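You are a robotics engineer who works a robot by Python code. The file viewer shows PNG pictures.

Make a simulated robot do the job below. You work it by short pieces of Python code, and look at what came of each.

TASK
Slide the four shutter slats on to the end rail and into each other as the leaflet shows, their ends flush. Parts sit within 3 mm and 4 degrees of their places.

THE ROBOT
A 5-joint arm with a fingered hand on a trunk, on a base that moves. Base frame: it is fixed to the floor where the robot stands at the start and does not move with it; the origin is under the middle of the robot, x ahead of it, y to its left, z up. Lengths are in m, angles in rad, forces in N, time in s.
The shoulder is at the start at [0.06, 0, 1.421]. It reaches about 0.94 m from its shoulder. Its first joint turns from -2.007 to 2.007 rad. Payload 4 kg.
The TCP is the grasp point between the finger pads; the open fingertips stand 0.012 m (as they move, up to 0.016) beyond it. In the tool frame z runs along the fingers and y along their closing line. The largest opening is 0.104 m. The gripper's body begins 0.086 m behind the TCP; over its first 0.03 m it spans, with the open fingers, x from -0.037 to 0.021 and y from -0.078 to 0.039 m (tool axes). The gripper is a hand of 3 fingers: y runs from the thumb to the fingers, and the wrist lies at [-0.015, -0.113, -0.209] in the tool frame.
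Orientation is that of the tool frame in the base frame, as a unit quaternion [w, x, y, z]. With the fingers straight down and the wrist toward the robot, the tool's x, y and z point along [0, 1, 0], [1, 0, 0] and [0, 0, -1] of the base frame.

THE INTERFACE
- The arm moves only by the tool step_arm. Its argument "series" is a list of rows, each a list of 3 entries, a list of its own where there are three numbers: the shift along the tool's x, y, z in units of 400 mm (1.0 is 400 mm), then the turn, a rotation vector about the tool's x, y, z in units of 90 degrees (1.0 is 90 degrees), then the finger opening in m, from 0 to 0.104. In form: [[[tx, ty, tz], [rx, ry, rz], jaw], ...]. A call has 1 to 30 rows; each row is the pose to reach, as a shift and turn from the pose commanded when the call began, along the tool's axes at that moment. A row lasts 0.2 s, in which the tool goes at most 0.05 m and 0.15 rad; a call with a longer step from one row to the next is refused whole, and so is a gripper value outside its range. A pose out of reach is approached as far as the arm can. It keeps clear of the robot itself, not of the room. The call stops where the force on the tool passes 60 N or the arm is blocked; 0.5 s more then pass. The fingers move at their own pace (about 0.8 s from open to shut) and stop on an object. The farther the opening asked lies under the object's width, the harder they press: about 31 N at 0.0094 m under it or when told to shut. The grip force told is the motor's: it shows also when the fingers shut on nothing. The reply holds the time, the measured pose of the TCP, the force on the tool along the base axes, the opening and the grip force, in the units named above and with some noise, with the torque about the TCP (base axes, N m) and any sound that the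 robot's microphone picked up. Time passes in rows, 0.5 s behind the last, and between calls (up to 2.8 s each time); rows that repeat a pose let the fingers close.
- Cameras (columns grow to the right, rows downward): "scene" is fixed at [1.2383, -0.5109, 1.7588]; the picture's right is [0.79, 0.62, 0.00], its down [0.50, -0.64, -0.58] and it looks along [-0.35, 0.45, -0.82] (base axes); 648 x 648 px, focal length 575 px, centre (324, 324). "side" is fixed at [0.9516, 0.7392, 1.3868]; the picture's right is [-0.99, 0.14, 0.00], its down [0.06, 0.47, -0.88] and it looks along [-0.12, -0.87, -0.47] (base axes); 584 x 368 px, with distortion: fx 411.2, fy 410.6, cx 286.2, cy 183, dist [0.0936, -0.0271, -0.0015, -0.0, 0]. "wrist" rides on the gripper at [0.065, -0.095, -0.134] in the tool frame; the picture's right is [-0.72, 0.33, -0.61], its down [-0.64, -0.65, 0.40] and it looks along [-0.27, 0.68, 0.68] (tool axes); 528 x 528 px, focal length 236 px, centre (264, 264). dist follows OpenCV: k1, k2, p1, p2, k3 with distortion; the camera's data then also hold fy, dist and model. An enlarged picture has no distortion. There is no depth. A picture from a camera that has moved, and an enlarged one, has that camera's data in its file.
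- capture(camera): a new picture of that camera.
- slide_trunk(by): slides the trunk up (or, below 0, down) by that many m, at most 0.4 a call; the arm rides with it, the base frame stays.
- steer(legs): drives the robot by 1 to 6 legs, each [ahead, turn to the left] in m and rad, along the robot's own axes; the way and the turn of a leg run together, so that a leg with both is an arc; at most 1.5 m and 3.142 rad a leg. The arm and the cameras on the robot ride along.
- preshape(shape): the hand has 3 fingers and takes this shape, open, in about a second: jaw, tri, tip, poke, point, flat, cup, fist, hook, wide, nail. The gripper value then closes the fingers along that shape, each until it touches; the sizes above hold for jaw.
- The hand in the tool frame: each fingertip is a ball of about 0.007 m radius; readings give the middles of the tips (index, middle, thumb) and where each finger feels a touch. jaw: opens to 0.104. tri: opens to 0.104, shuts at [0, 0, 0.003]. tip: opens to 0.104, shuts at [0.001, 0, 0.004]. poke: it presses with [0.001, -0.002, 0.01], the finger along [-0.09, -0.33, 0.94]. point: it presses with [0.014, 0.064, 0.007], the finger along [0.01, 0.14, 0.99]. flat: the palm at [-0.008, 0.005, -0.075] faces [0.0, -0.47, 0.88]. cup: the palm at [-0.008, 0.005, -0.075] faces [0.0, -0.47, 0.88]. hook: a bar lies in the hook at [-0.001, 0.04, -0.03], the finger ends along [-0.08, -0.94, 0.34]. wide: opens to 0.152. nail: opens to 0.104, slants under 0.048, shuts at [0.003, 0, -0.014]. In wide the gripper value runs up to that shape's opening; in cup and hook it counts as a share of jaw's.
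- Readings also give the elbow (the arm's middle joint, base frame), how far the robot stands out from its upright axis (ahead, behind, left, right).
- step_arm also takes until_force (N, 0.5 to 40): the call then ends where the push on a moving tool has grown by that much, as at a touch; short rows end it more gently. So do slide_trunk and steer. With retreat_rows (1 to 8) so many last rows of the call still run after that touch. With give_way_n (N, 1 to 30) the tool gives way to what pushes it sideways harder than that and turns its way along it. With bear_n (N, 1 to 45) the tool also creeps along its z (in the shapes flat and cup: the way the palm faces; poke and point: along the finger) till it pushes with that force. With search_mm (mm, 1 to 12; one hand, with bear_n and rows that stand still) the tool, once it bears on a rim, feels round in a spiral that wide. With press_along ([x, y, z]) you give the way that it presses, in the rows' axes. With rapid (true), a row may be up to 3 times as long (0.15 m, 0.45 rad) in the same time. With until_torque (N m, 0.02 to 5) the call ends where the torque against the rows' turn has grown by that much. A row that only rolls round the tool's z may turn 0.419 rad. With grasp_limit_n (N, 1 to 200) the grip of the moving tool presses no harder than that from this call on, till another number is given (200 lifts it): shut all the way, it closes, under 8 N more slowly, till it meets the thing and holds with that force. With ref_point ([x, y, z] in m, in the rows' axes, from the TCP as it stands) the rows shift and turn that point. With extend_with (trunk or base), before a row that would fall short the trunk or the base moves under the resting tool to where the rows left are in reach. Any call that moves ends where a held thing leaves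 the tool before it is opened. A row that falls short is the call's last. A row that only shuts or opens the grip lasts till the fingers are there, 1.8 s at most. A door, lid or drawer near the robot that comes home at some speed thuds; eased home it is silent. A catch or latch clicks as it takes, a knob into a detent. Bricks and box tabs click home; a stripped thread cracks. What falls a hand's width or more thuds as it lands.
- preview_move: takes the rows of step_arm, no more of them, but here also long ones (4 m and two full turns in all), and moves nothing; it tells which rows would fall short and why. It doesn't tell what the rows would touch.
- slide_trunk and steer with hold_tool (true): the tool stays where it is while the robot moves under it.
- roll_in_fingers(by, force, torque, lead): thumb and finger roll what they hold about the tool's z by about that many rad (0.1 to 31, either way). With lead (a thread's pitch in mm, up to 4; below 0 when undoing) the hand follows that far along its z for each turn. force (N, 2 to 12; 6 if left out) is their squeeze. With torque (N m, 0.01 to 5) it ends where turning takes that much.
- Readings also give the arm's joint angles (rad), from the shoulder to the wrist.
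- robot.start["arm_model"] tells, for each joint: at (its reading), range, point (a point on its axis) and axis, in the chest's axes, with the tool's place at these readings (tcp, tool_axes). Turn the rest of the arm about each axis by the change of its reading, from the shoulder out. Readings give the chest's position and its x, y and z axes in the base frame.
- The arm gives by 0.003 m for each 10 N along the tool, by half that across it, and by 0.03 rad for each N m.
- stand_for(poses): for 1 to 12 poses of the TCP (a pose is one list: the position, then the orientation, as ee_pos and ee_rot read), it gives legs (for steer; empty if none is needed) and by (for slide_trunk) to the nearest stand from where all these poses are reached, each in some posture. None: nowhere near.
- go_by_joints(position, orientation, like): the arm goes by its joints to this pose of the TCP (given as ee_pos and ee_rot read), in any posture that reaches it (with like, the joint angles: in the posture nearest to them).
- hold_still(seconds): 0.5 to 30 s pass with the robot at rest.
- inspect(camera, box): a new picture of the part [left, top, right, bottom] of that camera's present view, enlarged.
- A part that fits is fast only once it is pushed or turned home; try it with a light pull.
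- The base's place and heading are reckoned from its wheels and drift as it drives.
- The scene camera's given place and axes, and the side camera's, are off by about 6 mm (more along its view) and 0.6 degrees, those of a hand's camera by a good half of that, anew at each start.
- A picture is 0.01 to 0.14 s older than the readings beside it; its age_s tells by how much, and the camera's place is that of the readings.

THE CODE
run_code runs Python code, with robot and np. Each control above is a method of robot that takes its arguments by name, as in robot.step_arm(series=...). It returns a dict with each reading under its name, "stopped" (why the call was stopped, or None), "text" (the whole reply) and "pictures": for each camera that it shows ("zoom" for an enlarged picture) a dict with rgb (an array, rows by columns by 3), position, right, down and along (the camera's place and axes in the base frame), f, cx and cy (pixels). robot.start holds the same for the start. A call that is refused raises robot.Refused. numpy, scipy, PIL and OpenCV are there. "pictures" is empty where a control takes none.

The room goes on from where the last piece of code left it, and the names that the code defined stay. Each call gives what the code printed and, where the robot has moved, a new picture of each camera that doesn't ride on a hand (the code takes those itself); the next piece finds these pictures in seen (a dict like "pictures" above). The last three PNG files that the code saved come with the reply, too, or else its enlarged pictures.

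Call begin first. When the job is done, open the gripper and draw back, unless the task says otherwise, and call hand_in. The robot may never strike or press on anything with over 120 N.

Request:
begin()

```text
The code runs in /workdir/runs/start0.
time_s: 0.0
ee_pos: [0.3192, -0.1221, 0.9593]
ee_rot: [0.204, 0.858, 0.452, 0.135]
force: [-0.8, 0.1, 0.6]
wrist_torque: [0.0, -0.01, 0.0]
finger_gap: 0.1038
grasp_force: 0.0
shape: jaw
fingertips: [[0.0062, 0.058, 0.0022], [-0.0112, 0.0594, 0.0046], [-0.0006, -0.0592, 0.0021]]
joint angles: [0.56, 1.667, 0.0, 2.311, 0.0, -1.965, 0.07]
elbow: [0.3413, -0.1768, 1.3506]
trunk travel left (down, up): [-0.934, 0.056]
robot x, y, heading: [0.0003, 0.0004, 0.003]
stands out: [0.427, 0.286, 0.329, 0.326]
chest position: [0.0005, 0.0293, 1.4241]
chest axes: [[1.0, 0.0, 0.0002], [0.0, 0.9998, -0.0203], [-0.0002, 0.0203, 0.9998]]
at 0 s; pictures: scene, side
```

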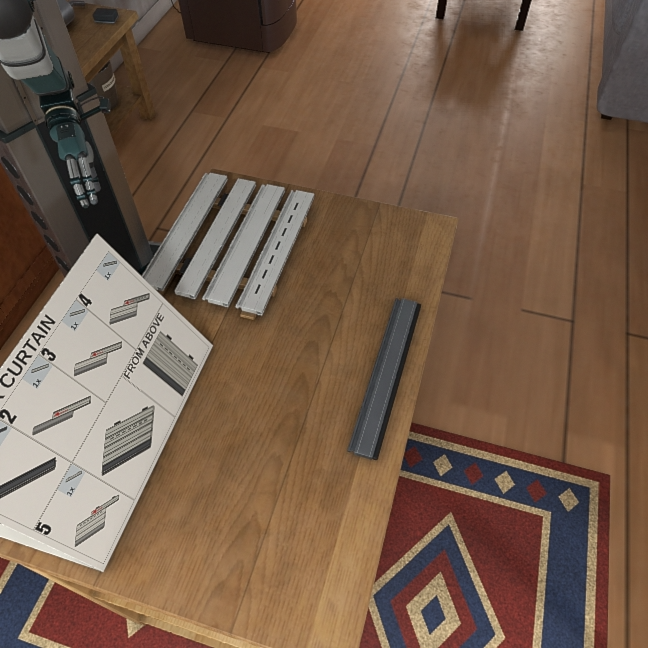

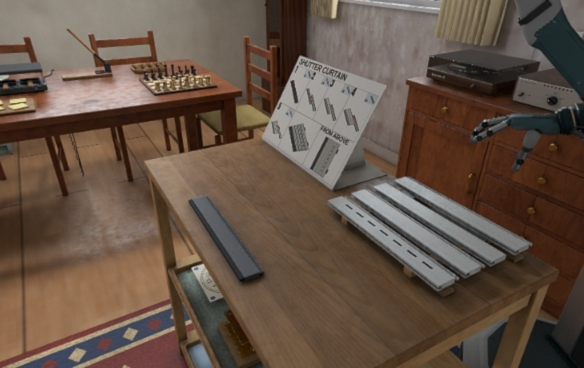

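```python
import numpy as np, cv2
from PIL import Image
print(robot.start.keys())
print(robot.start['arm_model'])
for k,v in robot.start['pictures'].items():
    print(k,{a:b for a,b in v.items() if a!='rgb'})
r1=robot.inspect(camera='side',box=[255,50,395,195])
r2=robot.inspect(camera='scene',box=[0,230,220,450])
r3=robot.inspect(camera='scene',box=[0,370,220,590])
print(r1['text'])
print({a:b for a,b in r1['pictures']['zoom'].items() if a!='rgb'}, r1['pictures']['zoom']['rgb'].shape)
```

```text
dict_keys(['stopped', 'text', 'time_s', 'ee_pos', 'ee_rot', 'force', 'wrist_torque', 'finger_gap', 'grasp_force', 'shape', 'fingertips', 'joint angles', 'elbow', 'trunk travel left (down, up)', 'robot x, y, heading', 'stands out', 'chest position', 'chest axes', 'pictures', 'arm_model'])
{'at': [0.56008, 1.66714, 0.0, 2.31064, 0.0, -1.96489, 0.06999], 'range': [[-1.95477, 1.95477], [-0.31416, 2.70526], [0.0, 0.0], [0.03491, 2.56563], [0.0, 0.0], [-2.00713, 2.00713], [-3.00197, 3.00197]], 'point': [[0.0603, -0.0267, -0.1027], [0.0603, -0.0287, -0.0027], [0.1462, -0.0824, -0.0136], [0.3435, -0.2048, -0.0761], [0.2933, -0.1713, -0.1793], [0.1417, -0.073, -0.3389], [0.1953, -0.106, -0.3696]], 'axis': [[-0.0002, 0.0203, -0.9998], [0.5313, 0.847, 0.017], [0.0, 0.0, 0.0], [0.5313, 0.847, 0.017], [0.0, 0.0, 0.0], [0.5313, 0.847, 0.017], [0.7657, -0.4714, -0.4376]], 'slides': [False, False, False, False, False, False, False], 'tcp': [0.3188, -0.1607, -0.4723], 'tool_axes': [[0.5553, 0.8278, 0.0799], [0.72, -0.5266, 0.4519], [0.4161, -0.1934, -0.8885]]}
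scene {'position': array([ 1.2383, -0.5109,  1.7588]), 'right': array([0.7874, 0.6165, 0.    ]), 'down': array([ 0.504 , -0.6437, -0.5758]), 'along': array([-0.355 ,  0.4534, -0.8176]), 'f': 575.2, 'cx': 324.0, 'cy': 324.0, 'age_s': 0.086}
wrist {'position': array([0.2297, 0.0111, 1.0353]), 'right': array([-0.4201, -0.6222,  0.6605]), 'down': array([-0.6576, -0.2928, -0.6941]), 'along': array([ 0.6254, -0.7259, -0.2862]), 'f': 236.0, 'cx': 264.0, 'cy': 264.0, 'age_s': 0.042}
side {'position': array([0.9516, 0.7392, 1.3868]), 'right': array([-0.9908,  0.1353,  0.    ]), 'down': array([ 0.0642,  0.4699, -0.8804]), 'along': array([-0.1191, -0.8723, -0.4743]), 'f': 411.2, 'cx': 286.2, 'cy': 183.0, 'fy': 410.6, 'dist': array([ 0.0936, -0.0271, -0.0015, -0.    ,  0.    ]), 'model': 'radial', 'age_s': 0.11}
2.59 times; it has an f, cx and cy of its own
{'position': array([0.9516, 0.7392, 1.3868]), 'right': array([-0.9908,  0.1353,  0.    ]), 'down': array([ 0.0642,  0.4699, -0.8804]), 'along': array([-0.1191, -0.8723, -0.4743]), 'f': 1064.7, 'cx': 192.3, 'cy': 341.0, 'age_s': 0.11} (372, 584, 3)
at 0 s; pictures: 002_zoom.png, 003_zoom.png, 004_zoom.png
```

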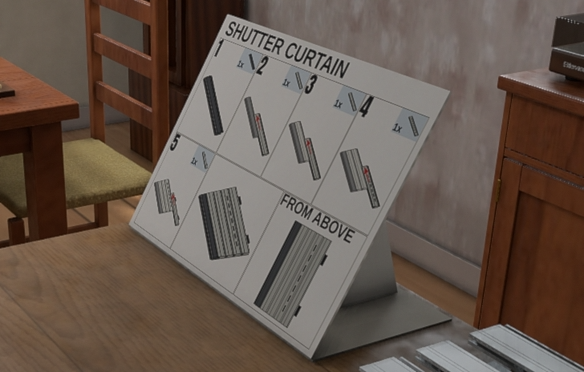

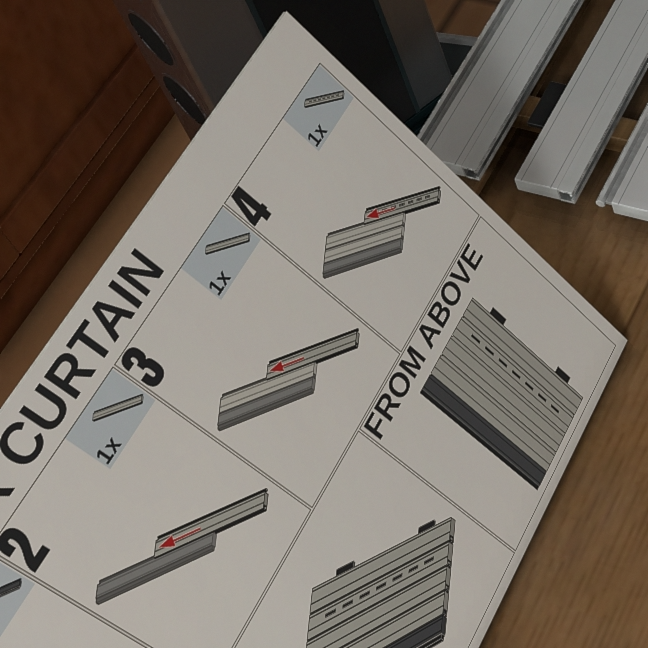

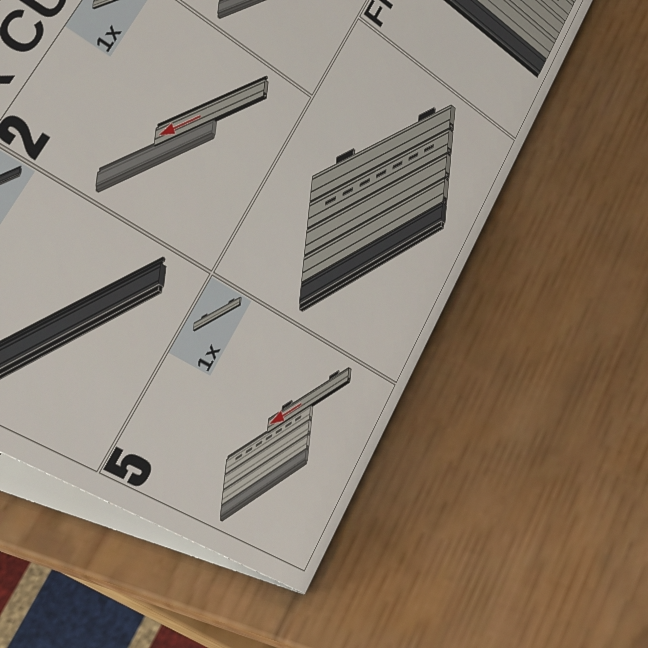

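```python
r1=robot.inspect(camera='scene',box=[135,160,325,330])
r2=robot.inspect(camera='side',box=[320,165,545,305])
r3=robot.inspect(camera='scene',box=[300,290,480,470])
```

```text
at 0 s; pictures: 005_zoom.png, 006_zoom.png, 007_zoom.png
```

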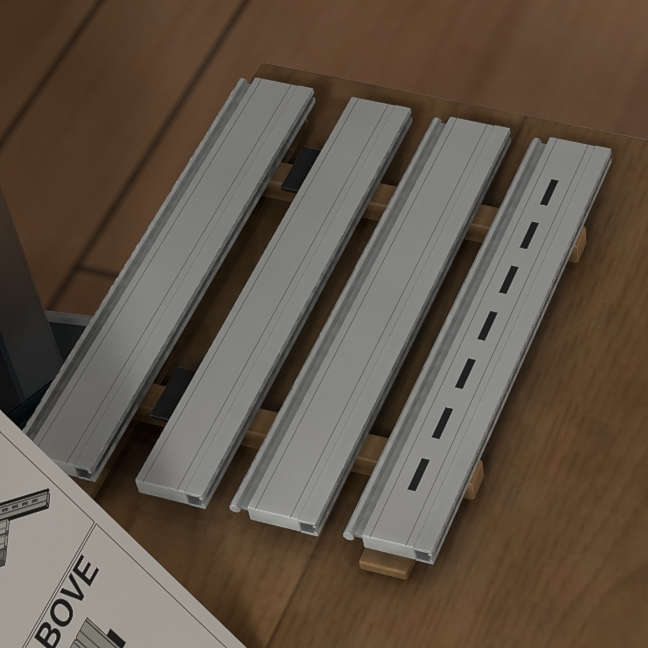

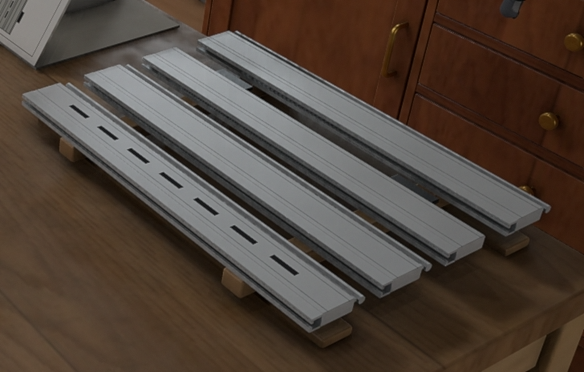

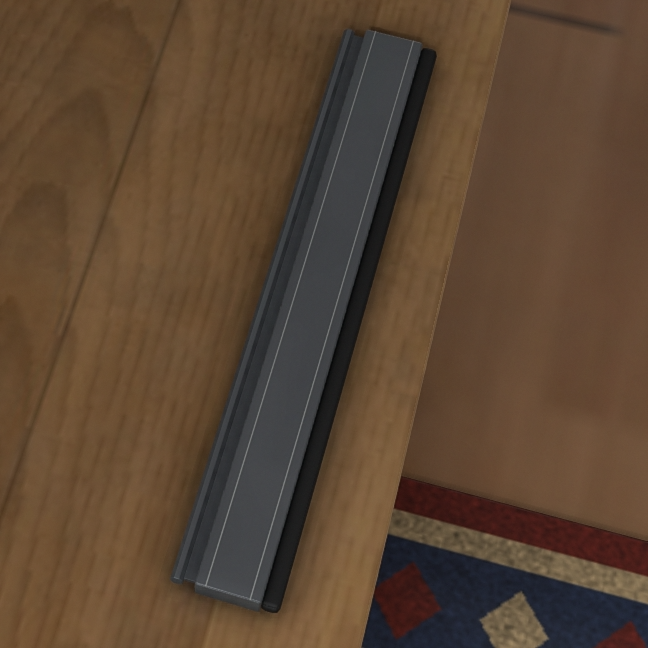

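```python
r1=robot.inspect(camera='scene',box=[170,240,278,348])
r2=robot.inspect(camera='side',box=[420,240,517,301])
r3=robot.inspect(camera='side',box=[205,235,302,296])
Z={}
Z['a']=r1['pictures']['zoom'];Z['b']=r2['pictures']['zoom'];Z['c']=r3['pictures']['zoom']
for k,v in Z.items(): print({a:b for a,b in v.items() if a!='rgb'})
```

```text
{'position': array([ 1.2383, -0.5109,  1.7588]), 'right': array([0.7874, 0.6165, 0.    ]), 'down': array([ 0.504 , -0.6437, -0.5758]), 'along': array([-0.355 ,  0.4534, -0.8176]), 'f': 3451.1, 'cx': 924.0, 'cy': 504.0, 'age_s': 0.086}
{'position': array([0.9516, 0.7392, 1.3868]), 'right': array([-0.9908,  0.1353,  0.    ]), 'down': array([ 0.0642,  0.4699, -0.8804]), 'along': array([-0.1191, -0.8723, -0.4743]), 'f': 2521.5, 'cx': -801.3, 'cy': -342.1, 'age_s': 0.11}
{'position': array([0.9516, 0.7392, 1.3868]), 'right': array([-0.9908,  0.1353,  0.    ]), 'down': array([ 0.0642,  0.4699, -0.8804]), 'along': array([-0.1191, -0.8723, -0.4743]), 'f': 2486.5, 'cx': 488.7, 'cy': -311.0, 'age_s': 0.11}
at 0 s; pictures: 008_zoom.png, 009_zoom.png, 010_zoom.png
```

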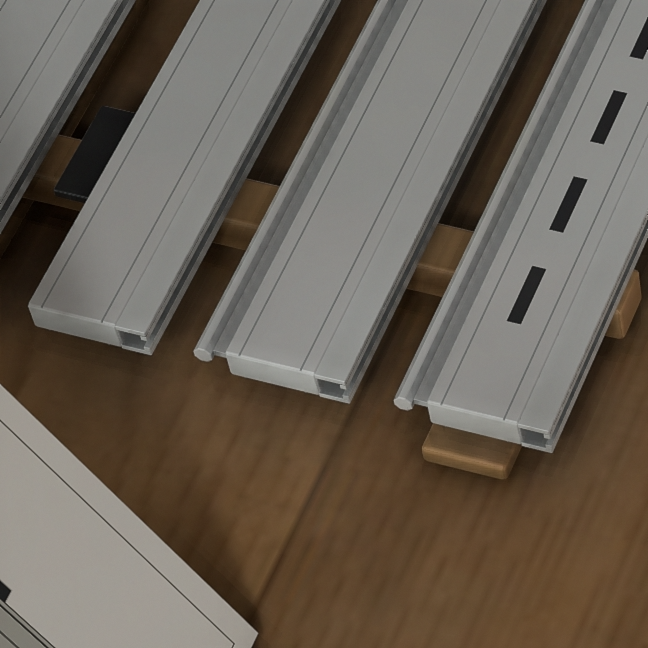

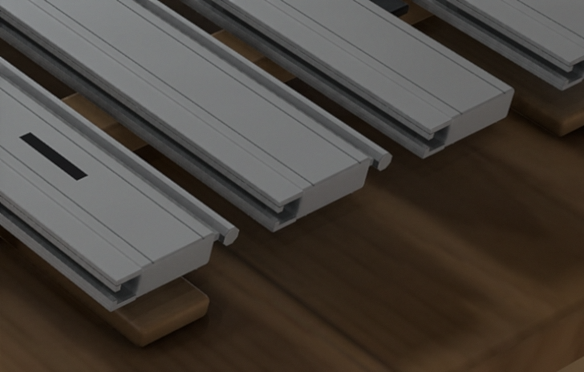

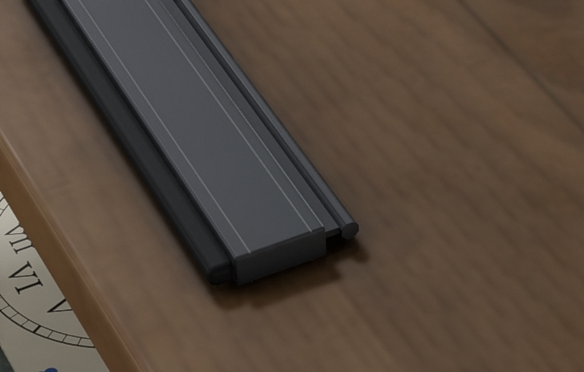

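```python
def ray(p,u,v):
    d=p['along']+p['right']*(u-p['cx'])/p['f']+p['down']*(v-p['cy'])/p.get('fy',p['f'])
    return p['position'],d/np.linalg.norm(d)
def onz(p,u,v,z):
    o,d=ray(p,u,v); return o+d*(z-o[2])/d[2]
def tri(*obs):
    A=np.zeros((3,3));b=np.zeros(3);rs=[]
    for p,u,v in obs:
        o,d=ray(p,u,v);M=np.eye(3)-np.outer(d,d);A+=M;b+=M@o;rs.append((o,M))
    x=np.linalg.solve(A,b)
    return x,[np.linalg.norm(M@(x-o)) for o,M in rs]
def proj(p,X):
    X=np.asarray(X,float)-p['position'];z=X@p['along']
    return np.stack([p['cx']+p['f']*(X@p['right'])/z,p['cy']+p['f']*(X@p['down'])/z],-1)
np.set_printoptions(precision=4,suppress=True,linewidth=150)
Z['d']=robot.inspect(camera='scene',box=[212,140,320,248])['pictures']['zoom']
Z['e']=robot.inspect(camera='scene',box=[350,260,458,368])['pictures']['zoom']
Z['f']=robot.inspect(camera='scene',box=[315,380,423,488])['pictures']['zoom']
```

```text
at 0 s; pictures: 011_zoom.png, 012_zoom.png, 013_zoom.png
```

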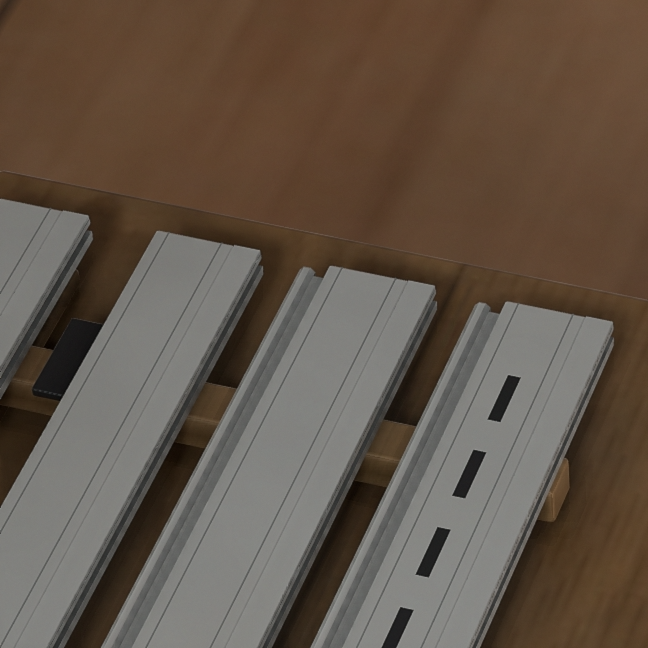

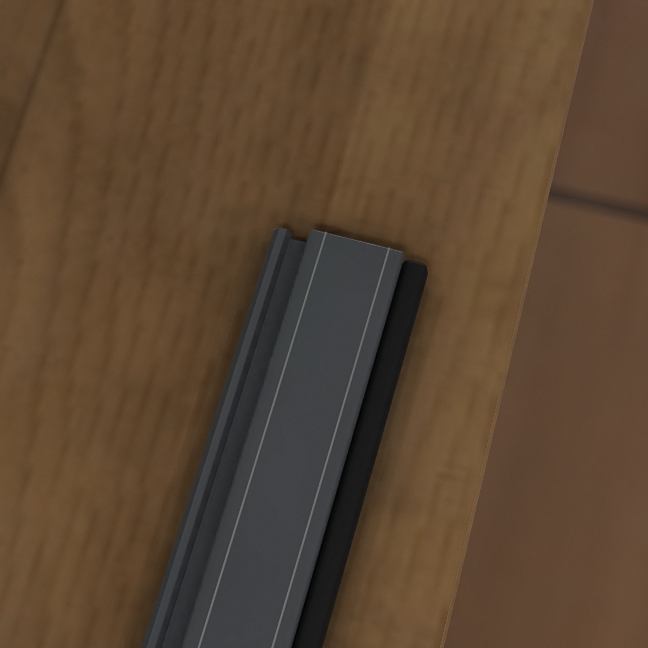

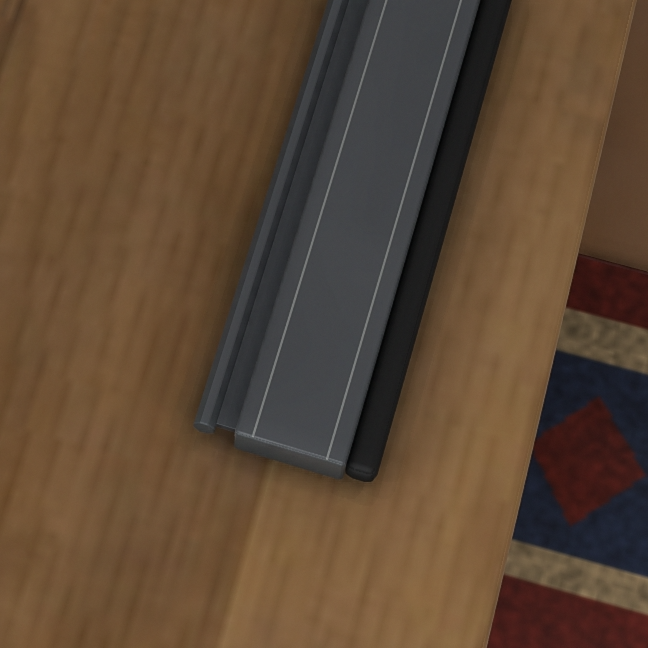

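```python
Z['g']=robot.inspect(camera='side',box=[322,170,419,231])['pictures']['zoom']
Z['h']=robot.inspect(camera='side',box=[165,180,262,241])['pictures']['zoom']
Z['i']=robot.inspect(camera='side',box=[470,225,567,286])['pictures']['zoom']
```

```text
at 0 s; pictures: 014_zoom.png, 015_zoom.png, 016_zoom.png
```

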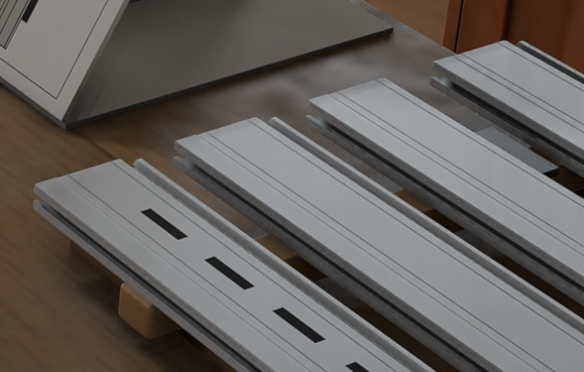

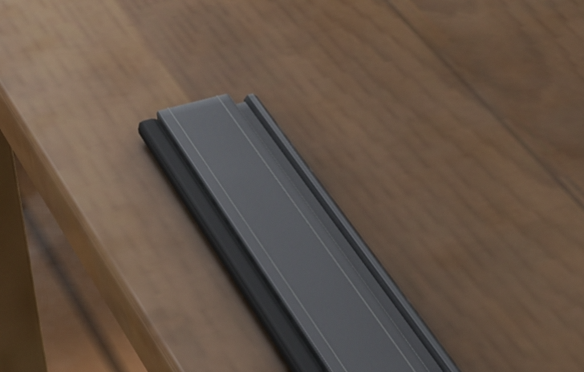

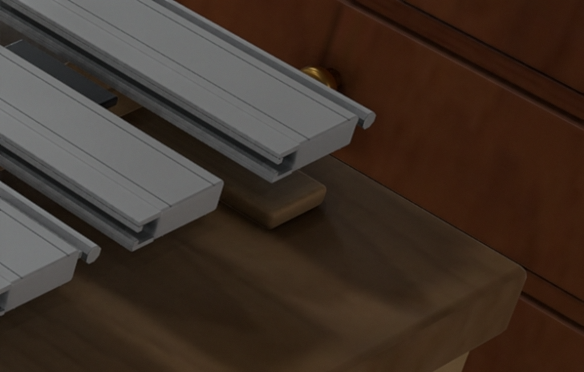

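```python
P={
 'slot far chan':[(Z['d'],613,321),(Z['b'],118,282)],
 'slot far beadside':[(Z['d'],506,302),(Z['b'],215,236)],
 'slot near chan':[(Z['a'],549,430),(Z['g'],35,184)],
 'slot near beadside':[(Z['a'],428,403),(Z['g'],120,159)],
 'p2 far chan':[(Z['d'],435,285),(Z['b'],280,202)],
 'p2 far beadside':[(Z['d'],329,266),(Z['b'],370,159)],
 'p2 near chan':[(Z['a'],345,379),(Z['g'],176,141)],
 'p2 near beadside':[(Z['a'],226,353),(Z['g'],256,118)],
 'tab far chan':[(Z['d'],260,250),(Z['b'],432,129)],
 'tab far bs':[(Z['d'],157,231),(Z['b'],513,87)],
 'tab near chan':[(Z['a'],146,331),(Z['g'],308,100)],
 'tab near bs':[(Z['a'],29,305),(Z['g'],386,78)],
 'p1 far chan':[(Z['d'],89,215),(Z['i'],277,154)],
 'rail far bs':[(Z['e'],313,230),(Z['c'],324,228)],
 'rail far rub':[(Z['e'],404,251),(Z['c'],235,256)],
 'rail near bs':[(Z['f'],236,432),(Z['h'],228,95)],
 'rail near rub':[(Z['f'],343,463),(Z['h'],157,111)],
}
T={}
for k,v in P.items():
    T[k],e=tri(*v);print(k,T[k],np.round(e,4))
for a,b in [('slot far chan','slot near chan'),('slot far chan','slot far beadside'),('p2 far chan','p2 near chan'),('p2 far chan','slot far chan'),('rail far bs','rail near bs'),('rail far bs','rail far rub')]:
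    d=T[a]-T[b];print(a,b,d,np.linalg.norm(d),np.degrees(np.arctan2(d[1],d[0])))
```

```text
slot far chan [0.6235 0.2351 0.8907] [0.0039 0.0039]
slot far beadside [0.5857 0.2195 0.8898] [0.0035 0.0035]
slot near chan [ 0.7449 -0.0771  0.8874] [0.0044 0.0044]
slot near beadside [ 0.7071 -0.0922  0.8868] [0.0045 0.0045]
p2 far chan [0.5603 0.2094 0.891 ] [0.0034 0.0034]
p2 far beadside [0.5223 0.1936 0.8902] [0.0031 0.0031]
p2 near chan [ 0.6811 -0.102   0.8877] [0.0039 0.0039]
p2 near beadside [ 0.6433 -0.1173  0.8868] [0.004 0.004]
tab far chan [0.4966 0.1839 0.8909] [0.0032 0.0032]
tab far bs [0.4594 0.1679 0.8909] [0.0029 0.0029]
tab near chan [ 0.6179 -0.1272  0.888 ] [0.0037 0.0037]
tab near bs [ 0.5793 -0.1424  0.887 ] [0.0042 0.0042]
p1 far chan [0.4343 0.1581 0.8912] [0.0023 0.0023]
rail far bs [0.9264 0.1288 0.8638] [0.006 0.006]
rail far rub [0.9548 0.139  0.8647] [0.006 0.006]
rail near bs [ 1.0424 -0.1864  0.8617] [0.0049 0.0049]
rail near rub [ 1.0709 -0.176   0.8624] [0.0049 0.0049]
slot far chan slot near chan [-0.1214  0.3121  0.0033] 0.33495332055078375 111.2566167436883
slot far chan slot far beadside [0.0377 0.0156 0.001 ] 0.040814762182297036 22.452599461835117
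p2 far chan p2 near chan [-0.1208  0.3113  0.0033] 0.3339695810390317 111.2143180772536
p2 far chan slot far chan [-0.0632 -0.0257  0.0003] 0.06820648484668207 -157.8477022243952
rail far bs rail near bs [-0.1161  0.3152  0.0021] 0.3359285107865114 110.21566029744356
rail far bs rail far rub [-0.0285 -0.0102 -0.0009] 0.030264797288910412 -160.34232913480176
at 0 s; pictures: none, as the robot has not moved
```

```python
import time
S=robot.start['pictures']['scene']
a=np.radians(111.0);Lh=np.array([np.cos(a),np.sin(a),0]);Wh=np.array([np.sin(a),-np.cos(a),0])
def wl(p): return np.array([p@Wh,p@Lh,p[2]])
for n,(u,v) in {'corner robot far':(211,168),'corner right far':(458,217),'right edge':(361,647),'near edge':(0,541),'near edge2':(330,647),'leaf bottom far':(213,346),'leaf bottom near':(103,571)}.items():
    p=onz(S,u,v,0.851);print(n,p,wl(p))
for k in T: print(k,wl(T[k]))
w=robot.capture(camera='wrist')['pictures']['wrist']
Image.fromarray(w['rgb']).save('w.png')
z=robot.inspect(camera='scene',box=[0,0,280,280])['pictures']['zoom'];Image.fromarray(z['rgb']).save('z1.png')
z=robot.inspect(camera='side',box=[384,243,584,368])['pictures']['zoom'];Image.fromarray(z['rgb']).save('z2.png')
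```

```text
corner robot far [0.3512 0.1848 0.851 ] [0.3941 0.0466 0.851 ]
corner right far [0.8993 0.4049 0.851 ] [0.9847 0.0557 0.851 ]
right edge [ 1.2213 -0.4062  0.851 ] [ 0.9946 -0.8169  0.851 ]
near edge [ 0.7046 -0.6308  0.851 ] [ 0.4317 -0.8414  0.851 ]
near edge2 [ 1.1876 -0.4326  0.851 ] [ 0.9536 -0.8295  0.851 ]
leaf bottom far [ 0.711  -0.1759  0.851 ] [ 0.6008 -0.4191  0.851 ]
leaf bottom near [ 0.8623 -0.562   0.851 ] [ 0.6036 -0.8336  0.851 ]
slot far chan [ 0.6663 -0.004   0.8907]
slot far beadside [ 0.6255 -0.005   0.8898]
slot near chan [ 0.6678 -0.3389  0.8874]
slot near beadside [ 0.6271 -0.3395  0.8868]
p2 far chan [ 0.5981 -0.0053  0.891 ]
p2 far beadside [ 0.557  -0.0064  0.8902]
p2 near chan [ 0.5994 -0.3393  0.8877]
p2 near beadside [ 0.5585 -0.34    0.8868]
tab far chan [ 0.5295 -0.0063  0.8909]
tab far bs [ 0.4891 -0.0079  0.8909]
tab near chan [ 0.5313 -0.3402  0.888 ]
tab near bs [ 0.4898 -0.3405  0.887 ]
p1 far chan [ 0.4621 -0.008   0.8912]
rail far bs [ 0.911  -0.2117  0.8638]
rail far rub [ 0.9412 -0.2124  0.8647]
rail near bs [ 0.9064 -0.5476  0.8617]
rail near rub [ 0.9367 -0.5481  0.8624]
at 0 s; pictures: w.png, z1.png, z2.png
```

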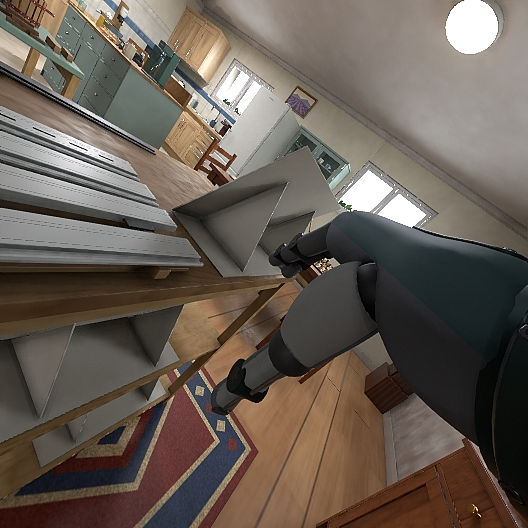

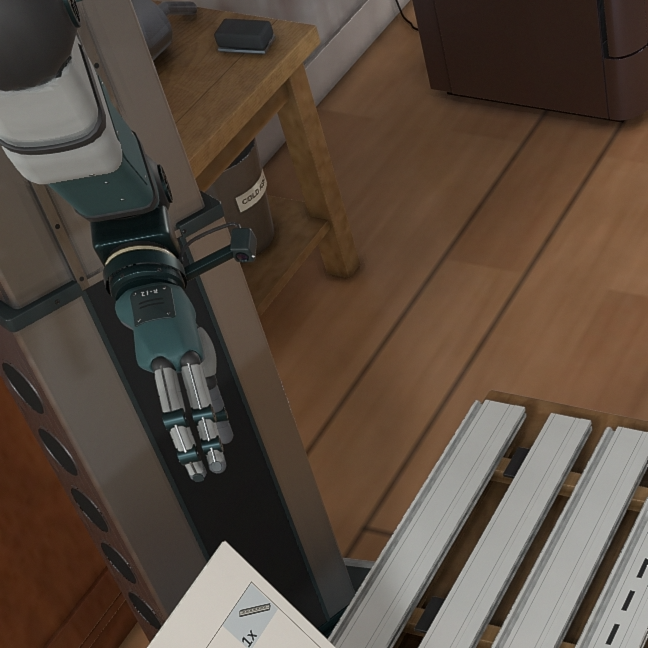

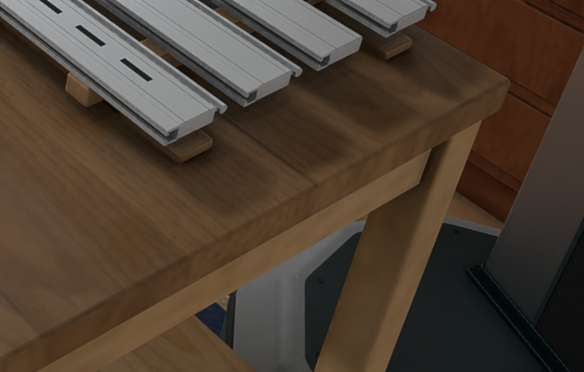

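```python
from scipy.spatial.transform import Rotation as Rot
from scipy.optimize import least_squares
def q2R(q): return Rot.from_quat([q[1],q[2],q[3],q[0]]).as_matrix()
def R2q(R):
    q=Rot.from_matrix(R).as_quat(); return [float(q[3]),float(q[0]),float(q[1]),float(q[2])]
def rv(v): return Rot.from_rotvec(v).as_matrix()
def Rz(a): return rv([0,0,a])
AM=robot.start['arm_model']
st=robot.start
print(st['ee_pos'],st['ee_rot'],st['chest position'],st['chest axes'],st['joint angles'])
C=np.array(st['chest axes']).T
Rt=np.array(AM['tool_axes']).T
print('model tcp',np.array(st['chest position'])+C@np.array(AM['tcp']))
print('model R',C@Rt,'\nmeas',q2R(st['ee_rot']))
print('diff',Rot.from_matrix(q2R(st['ee_rot'])@(C@Rt).T).as_rotvec())
for i in [0,1,3,5,6]:
    print(i,np.array(st['chest position'])+C@np.array(AM['point'][i]),C@np.array(AM['axis'][i]), Rt.T@np.array(AM['axis'][i]), Rt.T@(np.array(AM['point'][i])-np.array(AM['tcp'])))
r=robot.hold_still(seconds=0.5);print(r['text'])
r=robot.preview_move(series=[[[0,0,-0.25],[0,0,0],0.104]]);print(r)
```

```text
[0.3192, -0.1221, 0.9593] [0.204, 0.858, 0.452, 0.135] [0.0005, 0.0293, 1.4241] [[1.0, 0.0, 0.0002], [0.0, 0.9998, -0.0203], [-0.0002, 0.0203, 0.9998]] [0.56, 1.667, 0.0, 2.311, 0.0, -1.965, 0.07]
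model tcp [ 0.3194 -0.141   0.9552]
model R [[ 0.5553  0.7199  0.4163]
 [ 0.8293 -0.5173 -0.2114]
 [ 0.0632  0.4626 -0.8843]] 
meas [[ 0.5551  0.7203  0.4159]
 [ 0.8305 -0.5083 -0.228 ]
 [ 0.0472  0.472  -0.8804]]
diff [-0.0189  0.0005  0.0003]
0 [0.0608 0.0005 1.322 ] [-0. -0. -1.] [-0.0632 -0.4626  0.8843] [-0.0031 -0.0897 -0.4619]
1 [0.0608 0.0006 1.422 ] [ 0.5313  0.8472 -0.0001] [ 0.9975 -0.0558  0.0422] [ 0.0032 -0.0434 -0.5503]
3 [ 0.344  -0.177   1.3522] [ 0.5313  0.8472 -0.0001] [ 0.9975 -0.0558  0.0422] [ 0.0089  0.22   -0.3332]
5 [ 0.1423 -0.0506  1.0868] [ 0.5313  0.8472 -0.0001] [ 0.9975 -0.0558  0.0422] [-0.0151 -0.1134 -0.2092]
6 [ 0.1959 -0.0842  1.0568] [ 0.7658 -0.4802 -0.4278] [0.     0.6018 0.7986] [-0.0151 -0.0713 -0.1532]
time_s: 0.5
ee_pos: [0.316, -0.1242, 0.9613]
ee_rot: [0.206, 0.857, 0.453, 0.134]
force: [0.4, 0.0, -0.3]
mean force: [-0.29, -0.08, 0.12]
wrist_torque: [-0.01, 0.01, -0.03]
finger_gap: 0.1038
grasp_force: 0.0
shape: jaw
fingertips: [[0.0062, 0.058, 0.0022], [-0.0112, 0.0594, 0.0046], [-0.0006, -0.0592, 0.0021]]
joint angles: [0.559, 1.665, 0.0, 2.313, 0.0, -1.967, 0.065]
elbow: [0.3393, -0.1751, 1.3534]
trunk travel left (down, up): [-0.934, 0.056]
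robot x, y, heading: [-0.0022, 0.0003, -0.006]
stands out: [0.426, 0.286, 0.329, 0.326]
chest position: [-0.0033, 0.0248, 1.4243]
chest axes: [[1.0, -0.0021, 0.0017], [0.0021, 0.9998, -0.0177], [-0.0016, 0.0177, 0.9998]]
{'stopped': None, 'text': 'would fall short: row 1 (row 1: joint 4 at its end (1 is at the shoulder); short by 0.097 m and 0.0 rad; no clear posture reaches the last pose from here; with extend_with the robot looks for a place from which the rows are in reach)\nfingertips at the last pose, as now bent (base frame): [[0.315, -0.14, 1.072], [0.307, -0.155, 1.07], [0.227, -0.086, 1.017]]', 'would fall short': 'row 1 (row 1: joint 4 at its end (1 is at the shoulder); short by 0.097 m and 0.0 rad; no clear posture reaches the last pose from here; with extend_with the robot looks for a place from which the rows are in reach)', 'fingertips at the last pose, as now bent (base frame)': [[0.315, -0.14, 1.072], [0.307, -0.155, 1.07], [0.227, -0.086, 1.017]], 'pictures': {}}
at 1 s; pictures: scene, side
```

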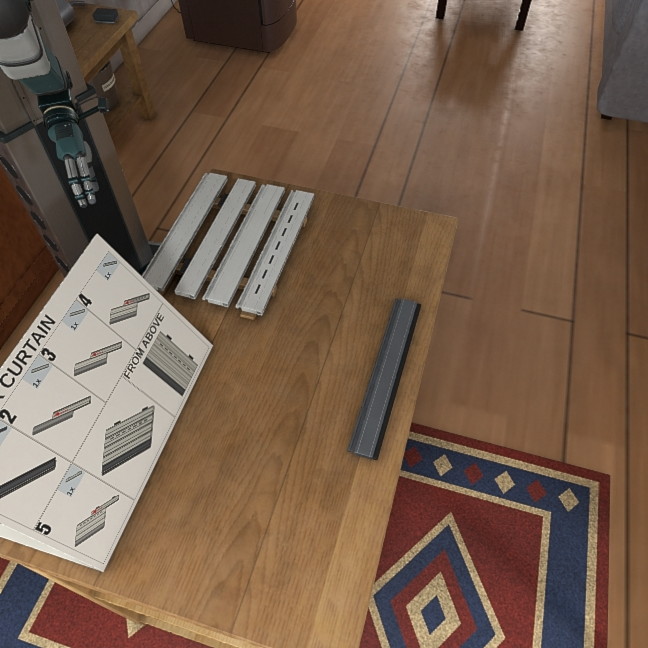

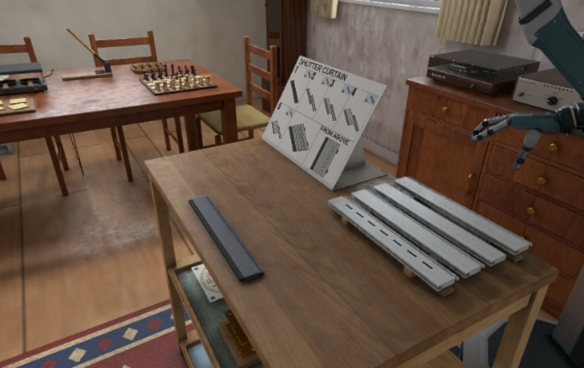

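```python
for i in range(8):
    r=robot.hold_still(seconds=0.5)
    print(r['time_s'],r['ee_pos'],r['ee_rot'],r['robot x, y, heading'],r['chest position'],r['chest axes'][2],r['joint angles'])
print(r.keys())
```

```text
1.0 [0.3151, -0.1266, 0.9604] [0.205, 0.856, 0.454, 0.135] [-0.0022, 0.0005, 0.0] [-0.005, 0.022, 1.423] [-0.0029, 0.0159, 0.9999] [0.559, 1.669, 0.0, 2.313, 0.0, -1.969, 0.063]
1.5 [0.3154, -0.1264, 0.9605] [0.205, 0.857, 0.454, 0.134] [-0.0022, 0.0005, 0.0] [-0.0038, 0.0247, 1.4236] [-0.0024, 0.0168, 0.9999] [0.56, 1.667, 0.0, 2.313, 0.0, -1.967, 0.061]
2.0 [0.3172, -0.1232, 0.961] [0.205, 0.857, 0.454, 0.134] [-0.0022, 0.0005, 0.0] [-0.0017, 0.0268, 1.4235] [-0.0011, 0.0188, 0.9998] [0.56, 1.667, 0.0, 2.313, 0.0, -1.967, 0.065]
2.5 [0.3192, -0.1234, 0.9609] [0.205, 0.857, 0.454, 0.134] [-0.0022, 0.0005, 0.0] [-0.0007, 0.0284, 1.4238] [-0.0003, 0.0201, 0.9998] [0.559, 1.665, 0.0, 2.313, 0.0, -1.965, 0.066]
3.1 [0.3187, -0.1228, 0.9614] [0.206, 0.857, 0.453, 0.134] [-0.0022, 0.0005, 0.0] [0.0001, 0.0267, 1.4225] [-0.0007, 0.0194, 0.9998] [0.559, 1.665, 0.0, 2.313, 0.0, -1.967, 0.065]
3.6 [0.3188, -0.1223, 0.9613] [0.205, 0.857, 0.454, 0.134] [-0.0022, 0.0005, 0.0] [0.0002, 0.0279, 1.4237] [-0.0005, 0.0198, 0.9998] [0.559, 1.665, 0.0, 2.313, 0.0, -1.967, 0.065]
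4.1 [0.3192, -0.1223, 0.9613] [0.205, 0.857, 0.454, 0.134] [-0.0022, 0.0005, 0.0] [0.0003, 0.0281, 1.4237] [-0.0004, 0.0199, 0.9998] [0.559, 1.665, 0.0, 2.313, 0.0, -1.965, 0.066]
4.6 [0.3178, -0.1224, 0.9602] [0.205, 0.857, 0.454, 0.134] [-0.0022, 0.0004, 0.0] [0.0005, 0.0283, 1.4237] [-0.0003, 0.0201, 0.9998] [0.559, 1.665, 0.0, 2.313, 0.0, -1.965, 0.066]
dict_keys(['stopped', 'text', 'time_s', 'ee_pos', 'ee_rot', 'force', 'mean force', 'wrist_torque', 'finger_gap', 'grasp_force', 'shape', 'fingertips', 'joint angles', 'elbow', 'trunk travel left (down, up)', 'robot x, y, heading', 'stands out', 'chest position', 'chest axes', 'pictures'])
at 5 s; pictures: scene, side
```

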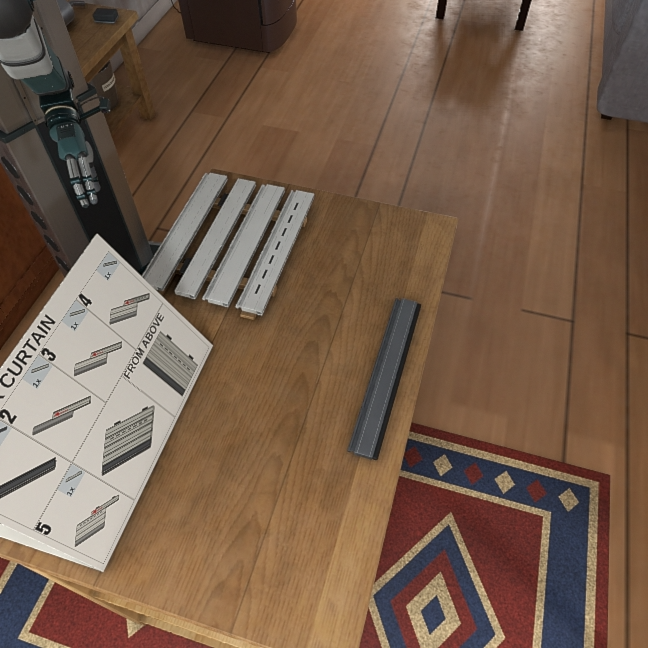

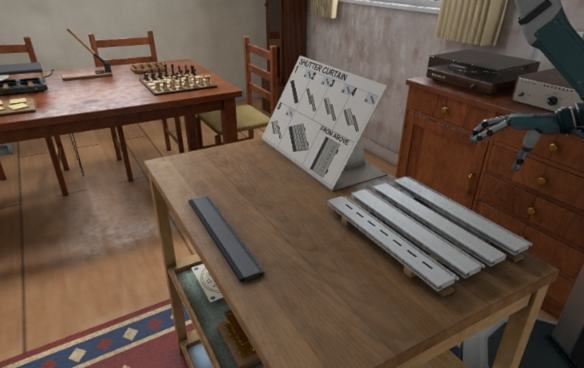

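```python
for n,(u,v) in {'rug corner':(610,475),'rug edge':(412,424),'rug side':(607,640),'cabinet':(58,272),'cab2':(0,345),'bench leg':(148,120),'box':(270,52)}.items():
    p=onz(S,u,v,0.0);print(n,p,wl(p))
# nominal (untilted) body frame model
c0=np.array(st['chest position']);C0=np.array(st['chest axes']).T
IDX=[0,1,3,5,6]
PT=[c0+C0@np.array(AM['point'][i]) for i in IDX];AX=[C0@np.array(AM['axis'][i]) for i in IDX];AX=[x/np.linalg.norm(x) for x in AX]
Q0=np.array([AM['at'][i] for i in IDX]);LO=np.array([AM['range'][i][0] for i in IDX]);HI=np.array([AM['range'][i][1] for i in IDX])
P0=c0+C0@np.array(AM['tcp']);U_,_,V_=np.linalg.svd(C0@Rt);R0=U_@V_
def fk(q):
    p=P0.copy();R=R0.copy()
    for i in range(4,-1,-1):
        M=rv(AX[i]*(q[i]-Q0[i]));p=PT[i]+M@(p-PT[i]);R=M@R
    return p,R
def qof(r): return np.array([r['joint angles'][i] for i in IDX])
for q in [[0,1.667,2.311,-1.965,0],[0,1.5708,0,0,0],[0,0,0,0,0]]:
    p,R=fk(np.array(q));print(q,p,'\n',R)
```

```text
rug corner [1.5448 0.562  0.    ] [ 1.6436 -0.0289  0.    ]
rug edge [0.9567 0.3243 0.    ] [ 1.0094 -0.0401  0.    ]
rug side [1.718  0.1143 0.    ] [ 1.6449 -0.509   0.    ]
cabinet [-0.5185  0.0095  0.    ] [-0.4807  0.1947  0.    ]
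cab2 [-0.3978 -0.3376  0.    ] [-0.4924 -0.1726  0.    ]
bench leg [-0.983   0.9029  0.    ] [-0.5941  1.1952  0.    ]
box [-0.9138  1.7465  0.    ] [-0.2272  1.958   0.    ]
[0, 1.667, 2.311, -1.965, 0] [0.3545 0.0156 0.9543] 
 [[-0.      0.8857  0.4643]
 [ 1.      0.     -0.    ]
 [-0.      0.4643 -0.8857]]
[0, 1.5708, 0, 0, 0] [0.9902 0.0156 1.3868] 
 [[-0.      0.6018  0.7986]
 [ 1.      0.0001 -0.    ]
 [-0.0001  0.7986 -0.6018]]
[0, 0, 0, 0, 0] [0.096  0.0157 2.3514] 
 [[ 0.     -0.7986  0.6018]
 [ 1.      0.0001  0.0001]
 [-0.0002  0.6018  0.7986]]
at 5 s; pictures: none, as the robot has not moved
```

```python
state={'r':r,'jaw':0.104}
def upd(r):
    if 'ee_pos' in r: state['r']=r
    return r
def rd(s=0.5): return upd(robot.hold_still(seconds=s))
def brief(r=None):
    r=r or state['r']
    print('t',r['time_s'],'stop',r['stopped'],'wl',wl(np.array(r['ee_pos'])),'q',qof(r),'F',r.get('mean force',r['force']),'gap',r['finger_gap'],r['grasp_force'],'base',r['robot x, y, heading'],'tilt',r['chest axes'][2][:2], 'trunk',r['trunk travel left (down, up)'][1])
def rows_from(q0,qs,jaw):
    p0,Ra=fk(q0);rows=[]
    for k,q in enumerate(qs):
        p,R=fk(q)
        j=jaw[k] if hasattr(jaw,'__len__') else jaw
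        rows.append([[float(x) for x in Ra.T@(p-p0)/0.4],[float(x) for x in Rot.from_matrix(Ra.T@R).as_rotvec()/(np.pi/2)],float(j)])
    return rows
def jmove(qt,step=0.03,rstep=0.08,jaw=None,**kw):
    jaw=state['jaw'] if jaw is None else jaw; state['jaw']=jaw
    q0=qof(state['r']);qt=np.array(qt,float)
    ts=np.linspace(0,1,41);F=[fk(q0+(qt-q0)*t) for t in ts]
    dl=max(np.linalg.norm(F[i+1][0]-F[i][0]) for i in range(40))*40
    da=max(Rot.from_matrix(F[i+1][1]@F[i][1].T).magnitude() for i in range(40))*40
    n=int(max(1,np.ceil(dl/step),np.ceil(da/rstep)))
    qs=[q0+(qt-q0)*(k+1)/n for k in range(n)]
    while qs:
        part,qs=qs[:28],qs[28:]
        r=upd(robot.step_arm(series=rows_from(q0,part,jaw),**kw));q0=part[-1]
        if r['stopped']: print('STOP',r['stopped']);break
    return r
def ik_plane(rad,z,pitch,q1=0,roll=0,guess=None):
    # radial distance from the shoulder axis, height at the start trunk height, pitch sum
    def f(x):
        p,R=fk(np.array([0,x[0],x[1],pitch-x[0]-x[1],roll]));return [p[0]-PT[0][0]-rad,p[2]-z]
    s=least_squares(f,[1.2,1.5]);x=s.x
    return np.array([q1,x[0],x[1],pitch-x[0]-x[1],roll]),s.cost
DOWN=np.pi/2+np.arctan2(0.7986,0.6018)
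for a_ in [(0.32,1.05,2.0),(0.40,1.15,2.4),(0.40,1.15,3.3)]:
    print(ik_plane(*a_))
q,_=ik_plane(0.36,1.10,2.1,q1=0.5)
pr=robot.preview_move(series=rows_from(qof(state['r']),[q],0.104));print(q,pr['text'])
r=jmove(q);print(r['text'])
```

```text
(array([ 0.    ,  1.3442,  2.5616, -1.9058,  0.    ]), np.float64(1.994881469024043e-19))
(array([ 0.   ,  0.521,  2.54 , -0.661,  0.   ]), np.float64(2.0037375141404802e-27))
(array([0.    , 0.7092, 1.863 , 0.7278, 0.    ]), np.float64(1.0474418320039357e-20))
[ 0.5     0.9716  2.638  -1.5096  0.    ] would fall short: row 1 (row 1: joint 3 at its end (1 is at the shoulder); short by 0.065 m and 0.052 rad; the last pose is in reach with the trunk moved by 0.05 m; with extend_with the robot looks for a place from which the rows are in reach)
fingertips at the last pose, as now bent (base frame): [[0.425, -0.174, 1.123], [0.418, -0.19, 1.123], [0.327, -0.128, 1.078]]
time_s: 6.0
ee_pos: [0.3761, -0.1397, 1.0586]
ee_rot: [0.186, 0.847, 0.485, 0.11]
force: [0.7, 0.2, -0.1]
wrist_torque: [0.01, 0.02, 0.02]
finger_gap: 0.1038
grasp_force: 0.0
shape: jaw
fingertips: [[0.0062, 0.058, 0.0022], [-0.0112, 0.0594, 0.0046], [-0.0006, -0.0592, 0.0021]]
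joint angles: [0.517, 1.189, 0.0, 2.534, 0.0, -1.651, 0.028]
elbow: [0.3444, -0.1624, 1.5135]
out of reach, approached as far as the arm can: row 5 (row 5: joint 3 at its end (1 is at the shoulder); short by 0.005 m and 0.0 rad)
joints allow a turn about the tool's z of: [0.0, 0.0]
trunk travel left (down, up): [-0.934, 0.056]
robot x, y, heading: [-0.0022, 0.0004, 0.0]
stands out: [0.438, 0.286, 0.329, 0.326]
chest position: [0.0005, 0.0283, 1.4236]
chest axes: [[1.0, -0.0002, 0.0003], [0.0002, 0.9998, -0.0201], [-0.0003, 0.0201, 0.9998]]
at 6 s; pictures: scene, side
```

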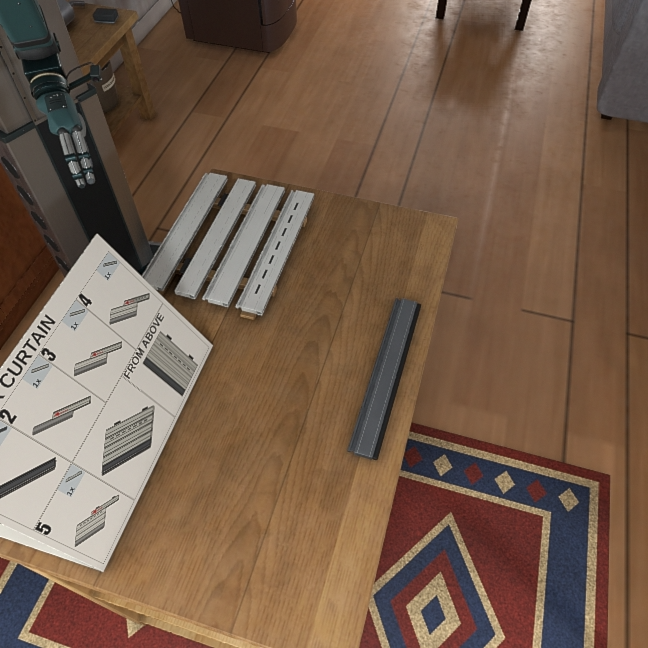

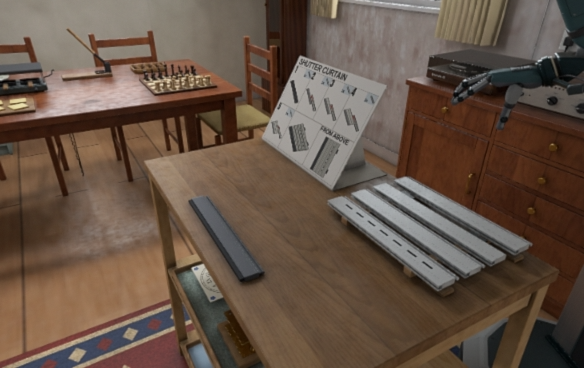

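```python
r=upd(robot.slide_trunk(by=0.05));brief()
def wcap(name='w.png'):
    w=robot.capture(camera='wrist')['pictures']['wrist'];Image.fromarray(w['rgb']).save(name);return w
q,_=ik_plane(0.42,1.12,2.5,q1=-0.3);print(q)
jmove(q);brief()
W1=wcap('w1.png')
q,_=ik_plane(0.30,1.10,3.5,q1=-1.0);print(q)
jmove(q);brief()
W2=wcap('w2.png')
```

```text
t 7.2 stop None wl [ 0.3022 -0.2659  1.1076] q [ 0.517  1.178  2.538 -1.648  0.028] F [-0.7, -0.1, -0.8] gap 0.1038 0.0 base [-0.0022, 0.0004, 0.0] tilt [-0.0002, 0.02] trunk 0.006
[-0.3     0.6179  2.4012 -0.5191  0.    ]
t 10.3 stop None wl [ 0.4682 -0.0033  1.1692] q [-0.318  0.593  2.456 -0.552  0.01 ] F [-0.5, 0.6, 0.4] gap 0.1035 0.1 base [-0.0022, 0.0004, 0.0] tilt [-0.0004, 0.0204] trunk 0.006
[-1.      0.7959  2.0258  0.6784  0.    ]
t 13.9 stop None wl [0.2929 0.1741 1.1394] q [-0.965  0.791  2.065  0.646 -0.028] F [0.6, 0.4, 0.2] gap 0.1035 0.0 base [-0.0022, 0.0004, 0.0] tilt [-0.0005, 0.0207] trunk 0.006
at 14 s; pictures: scene, side, w1.png, w2.png
```

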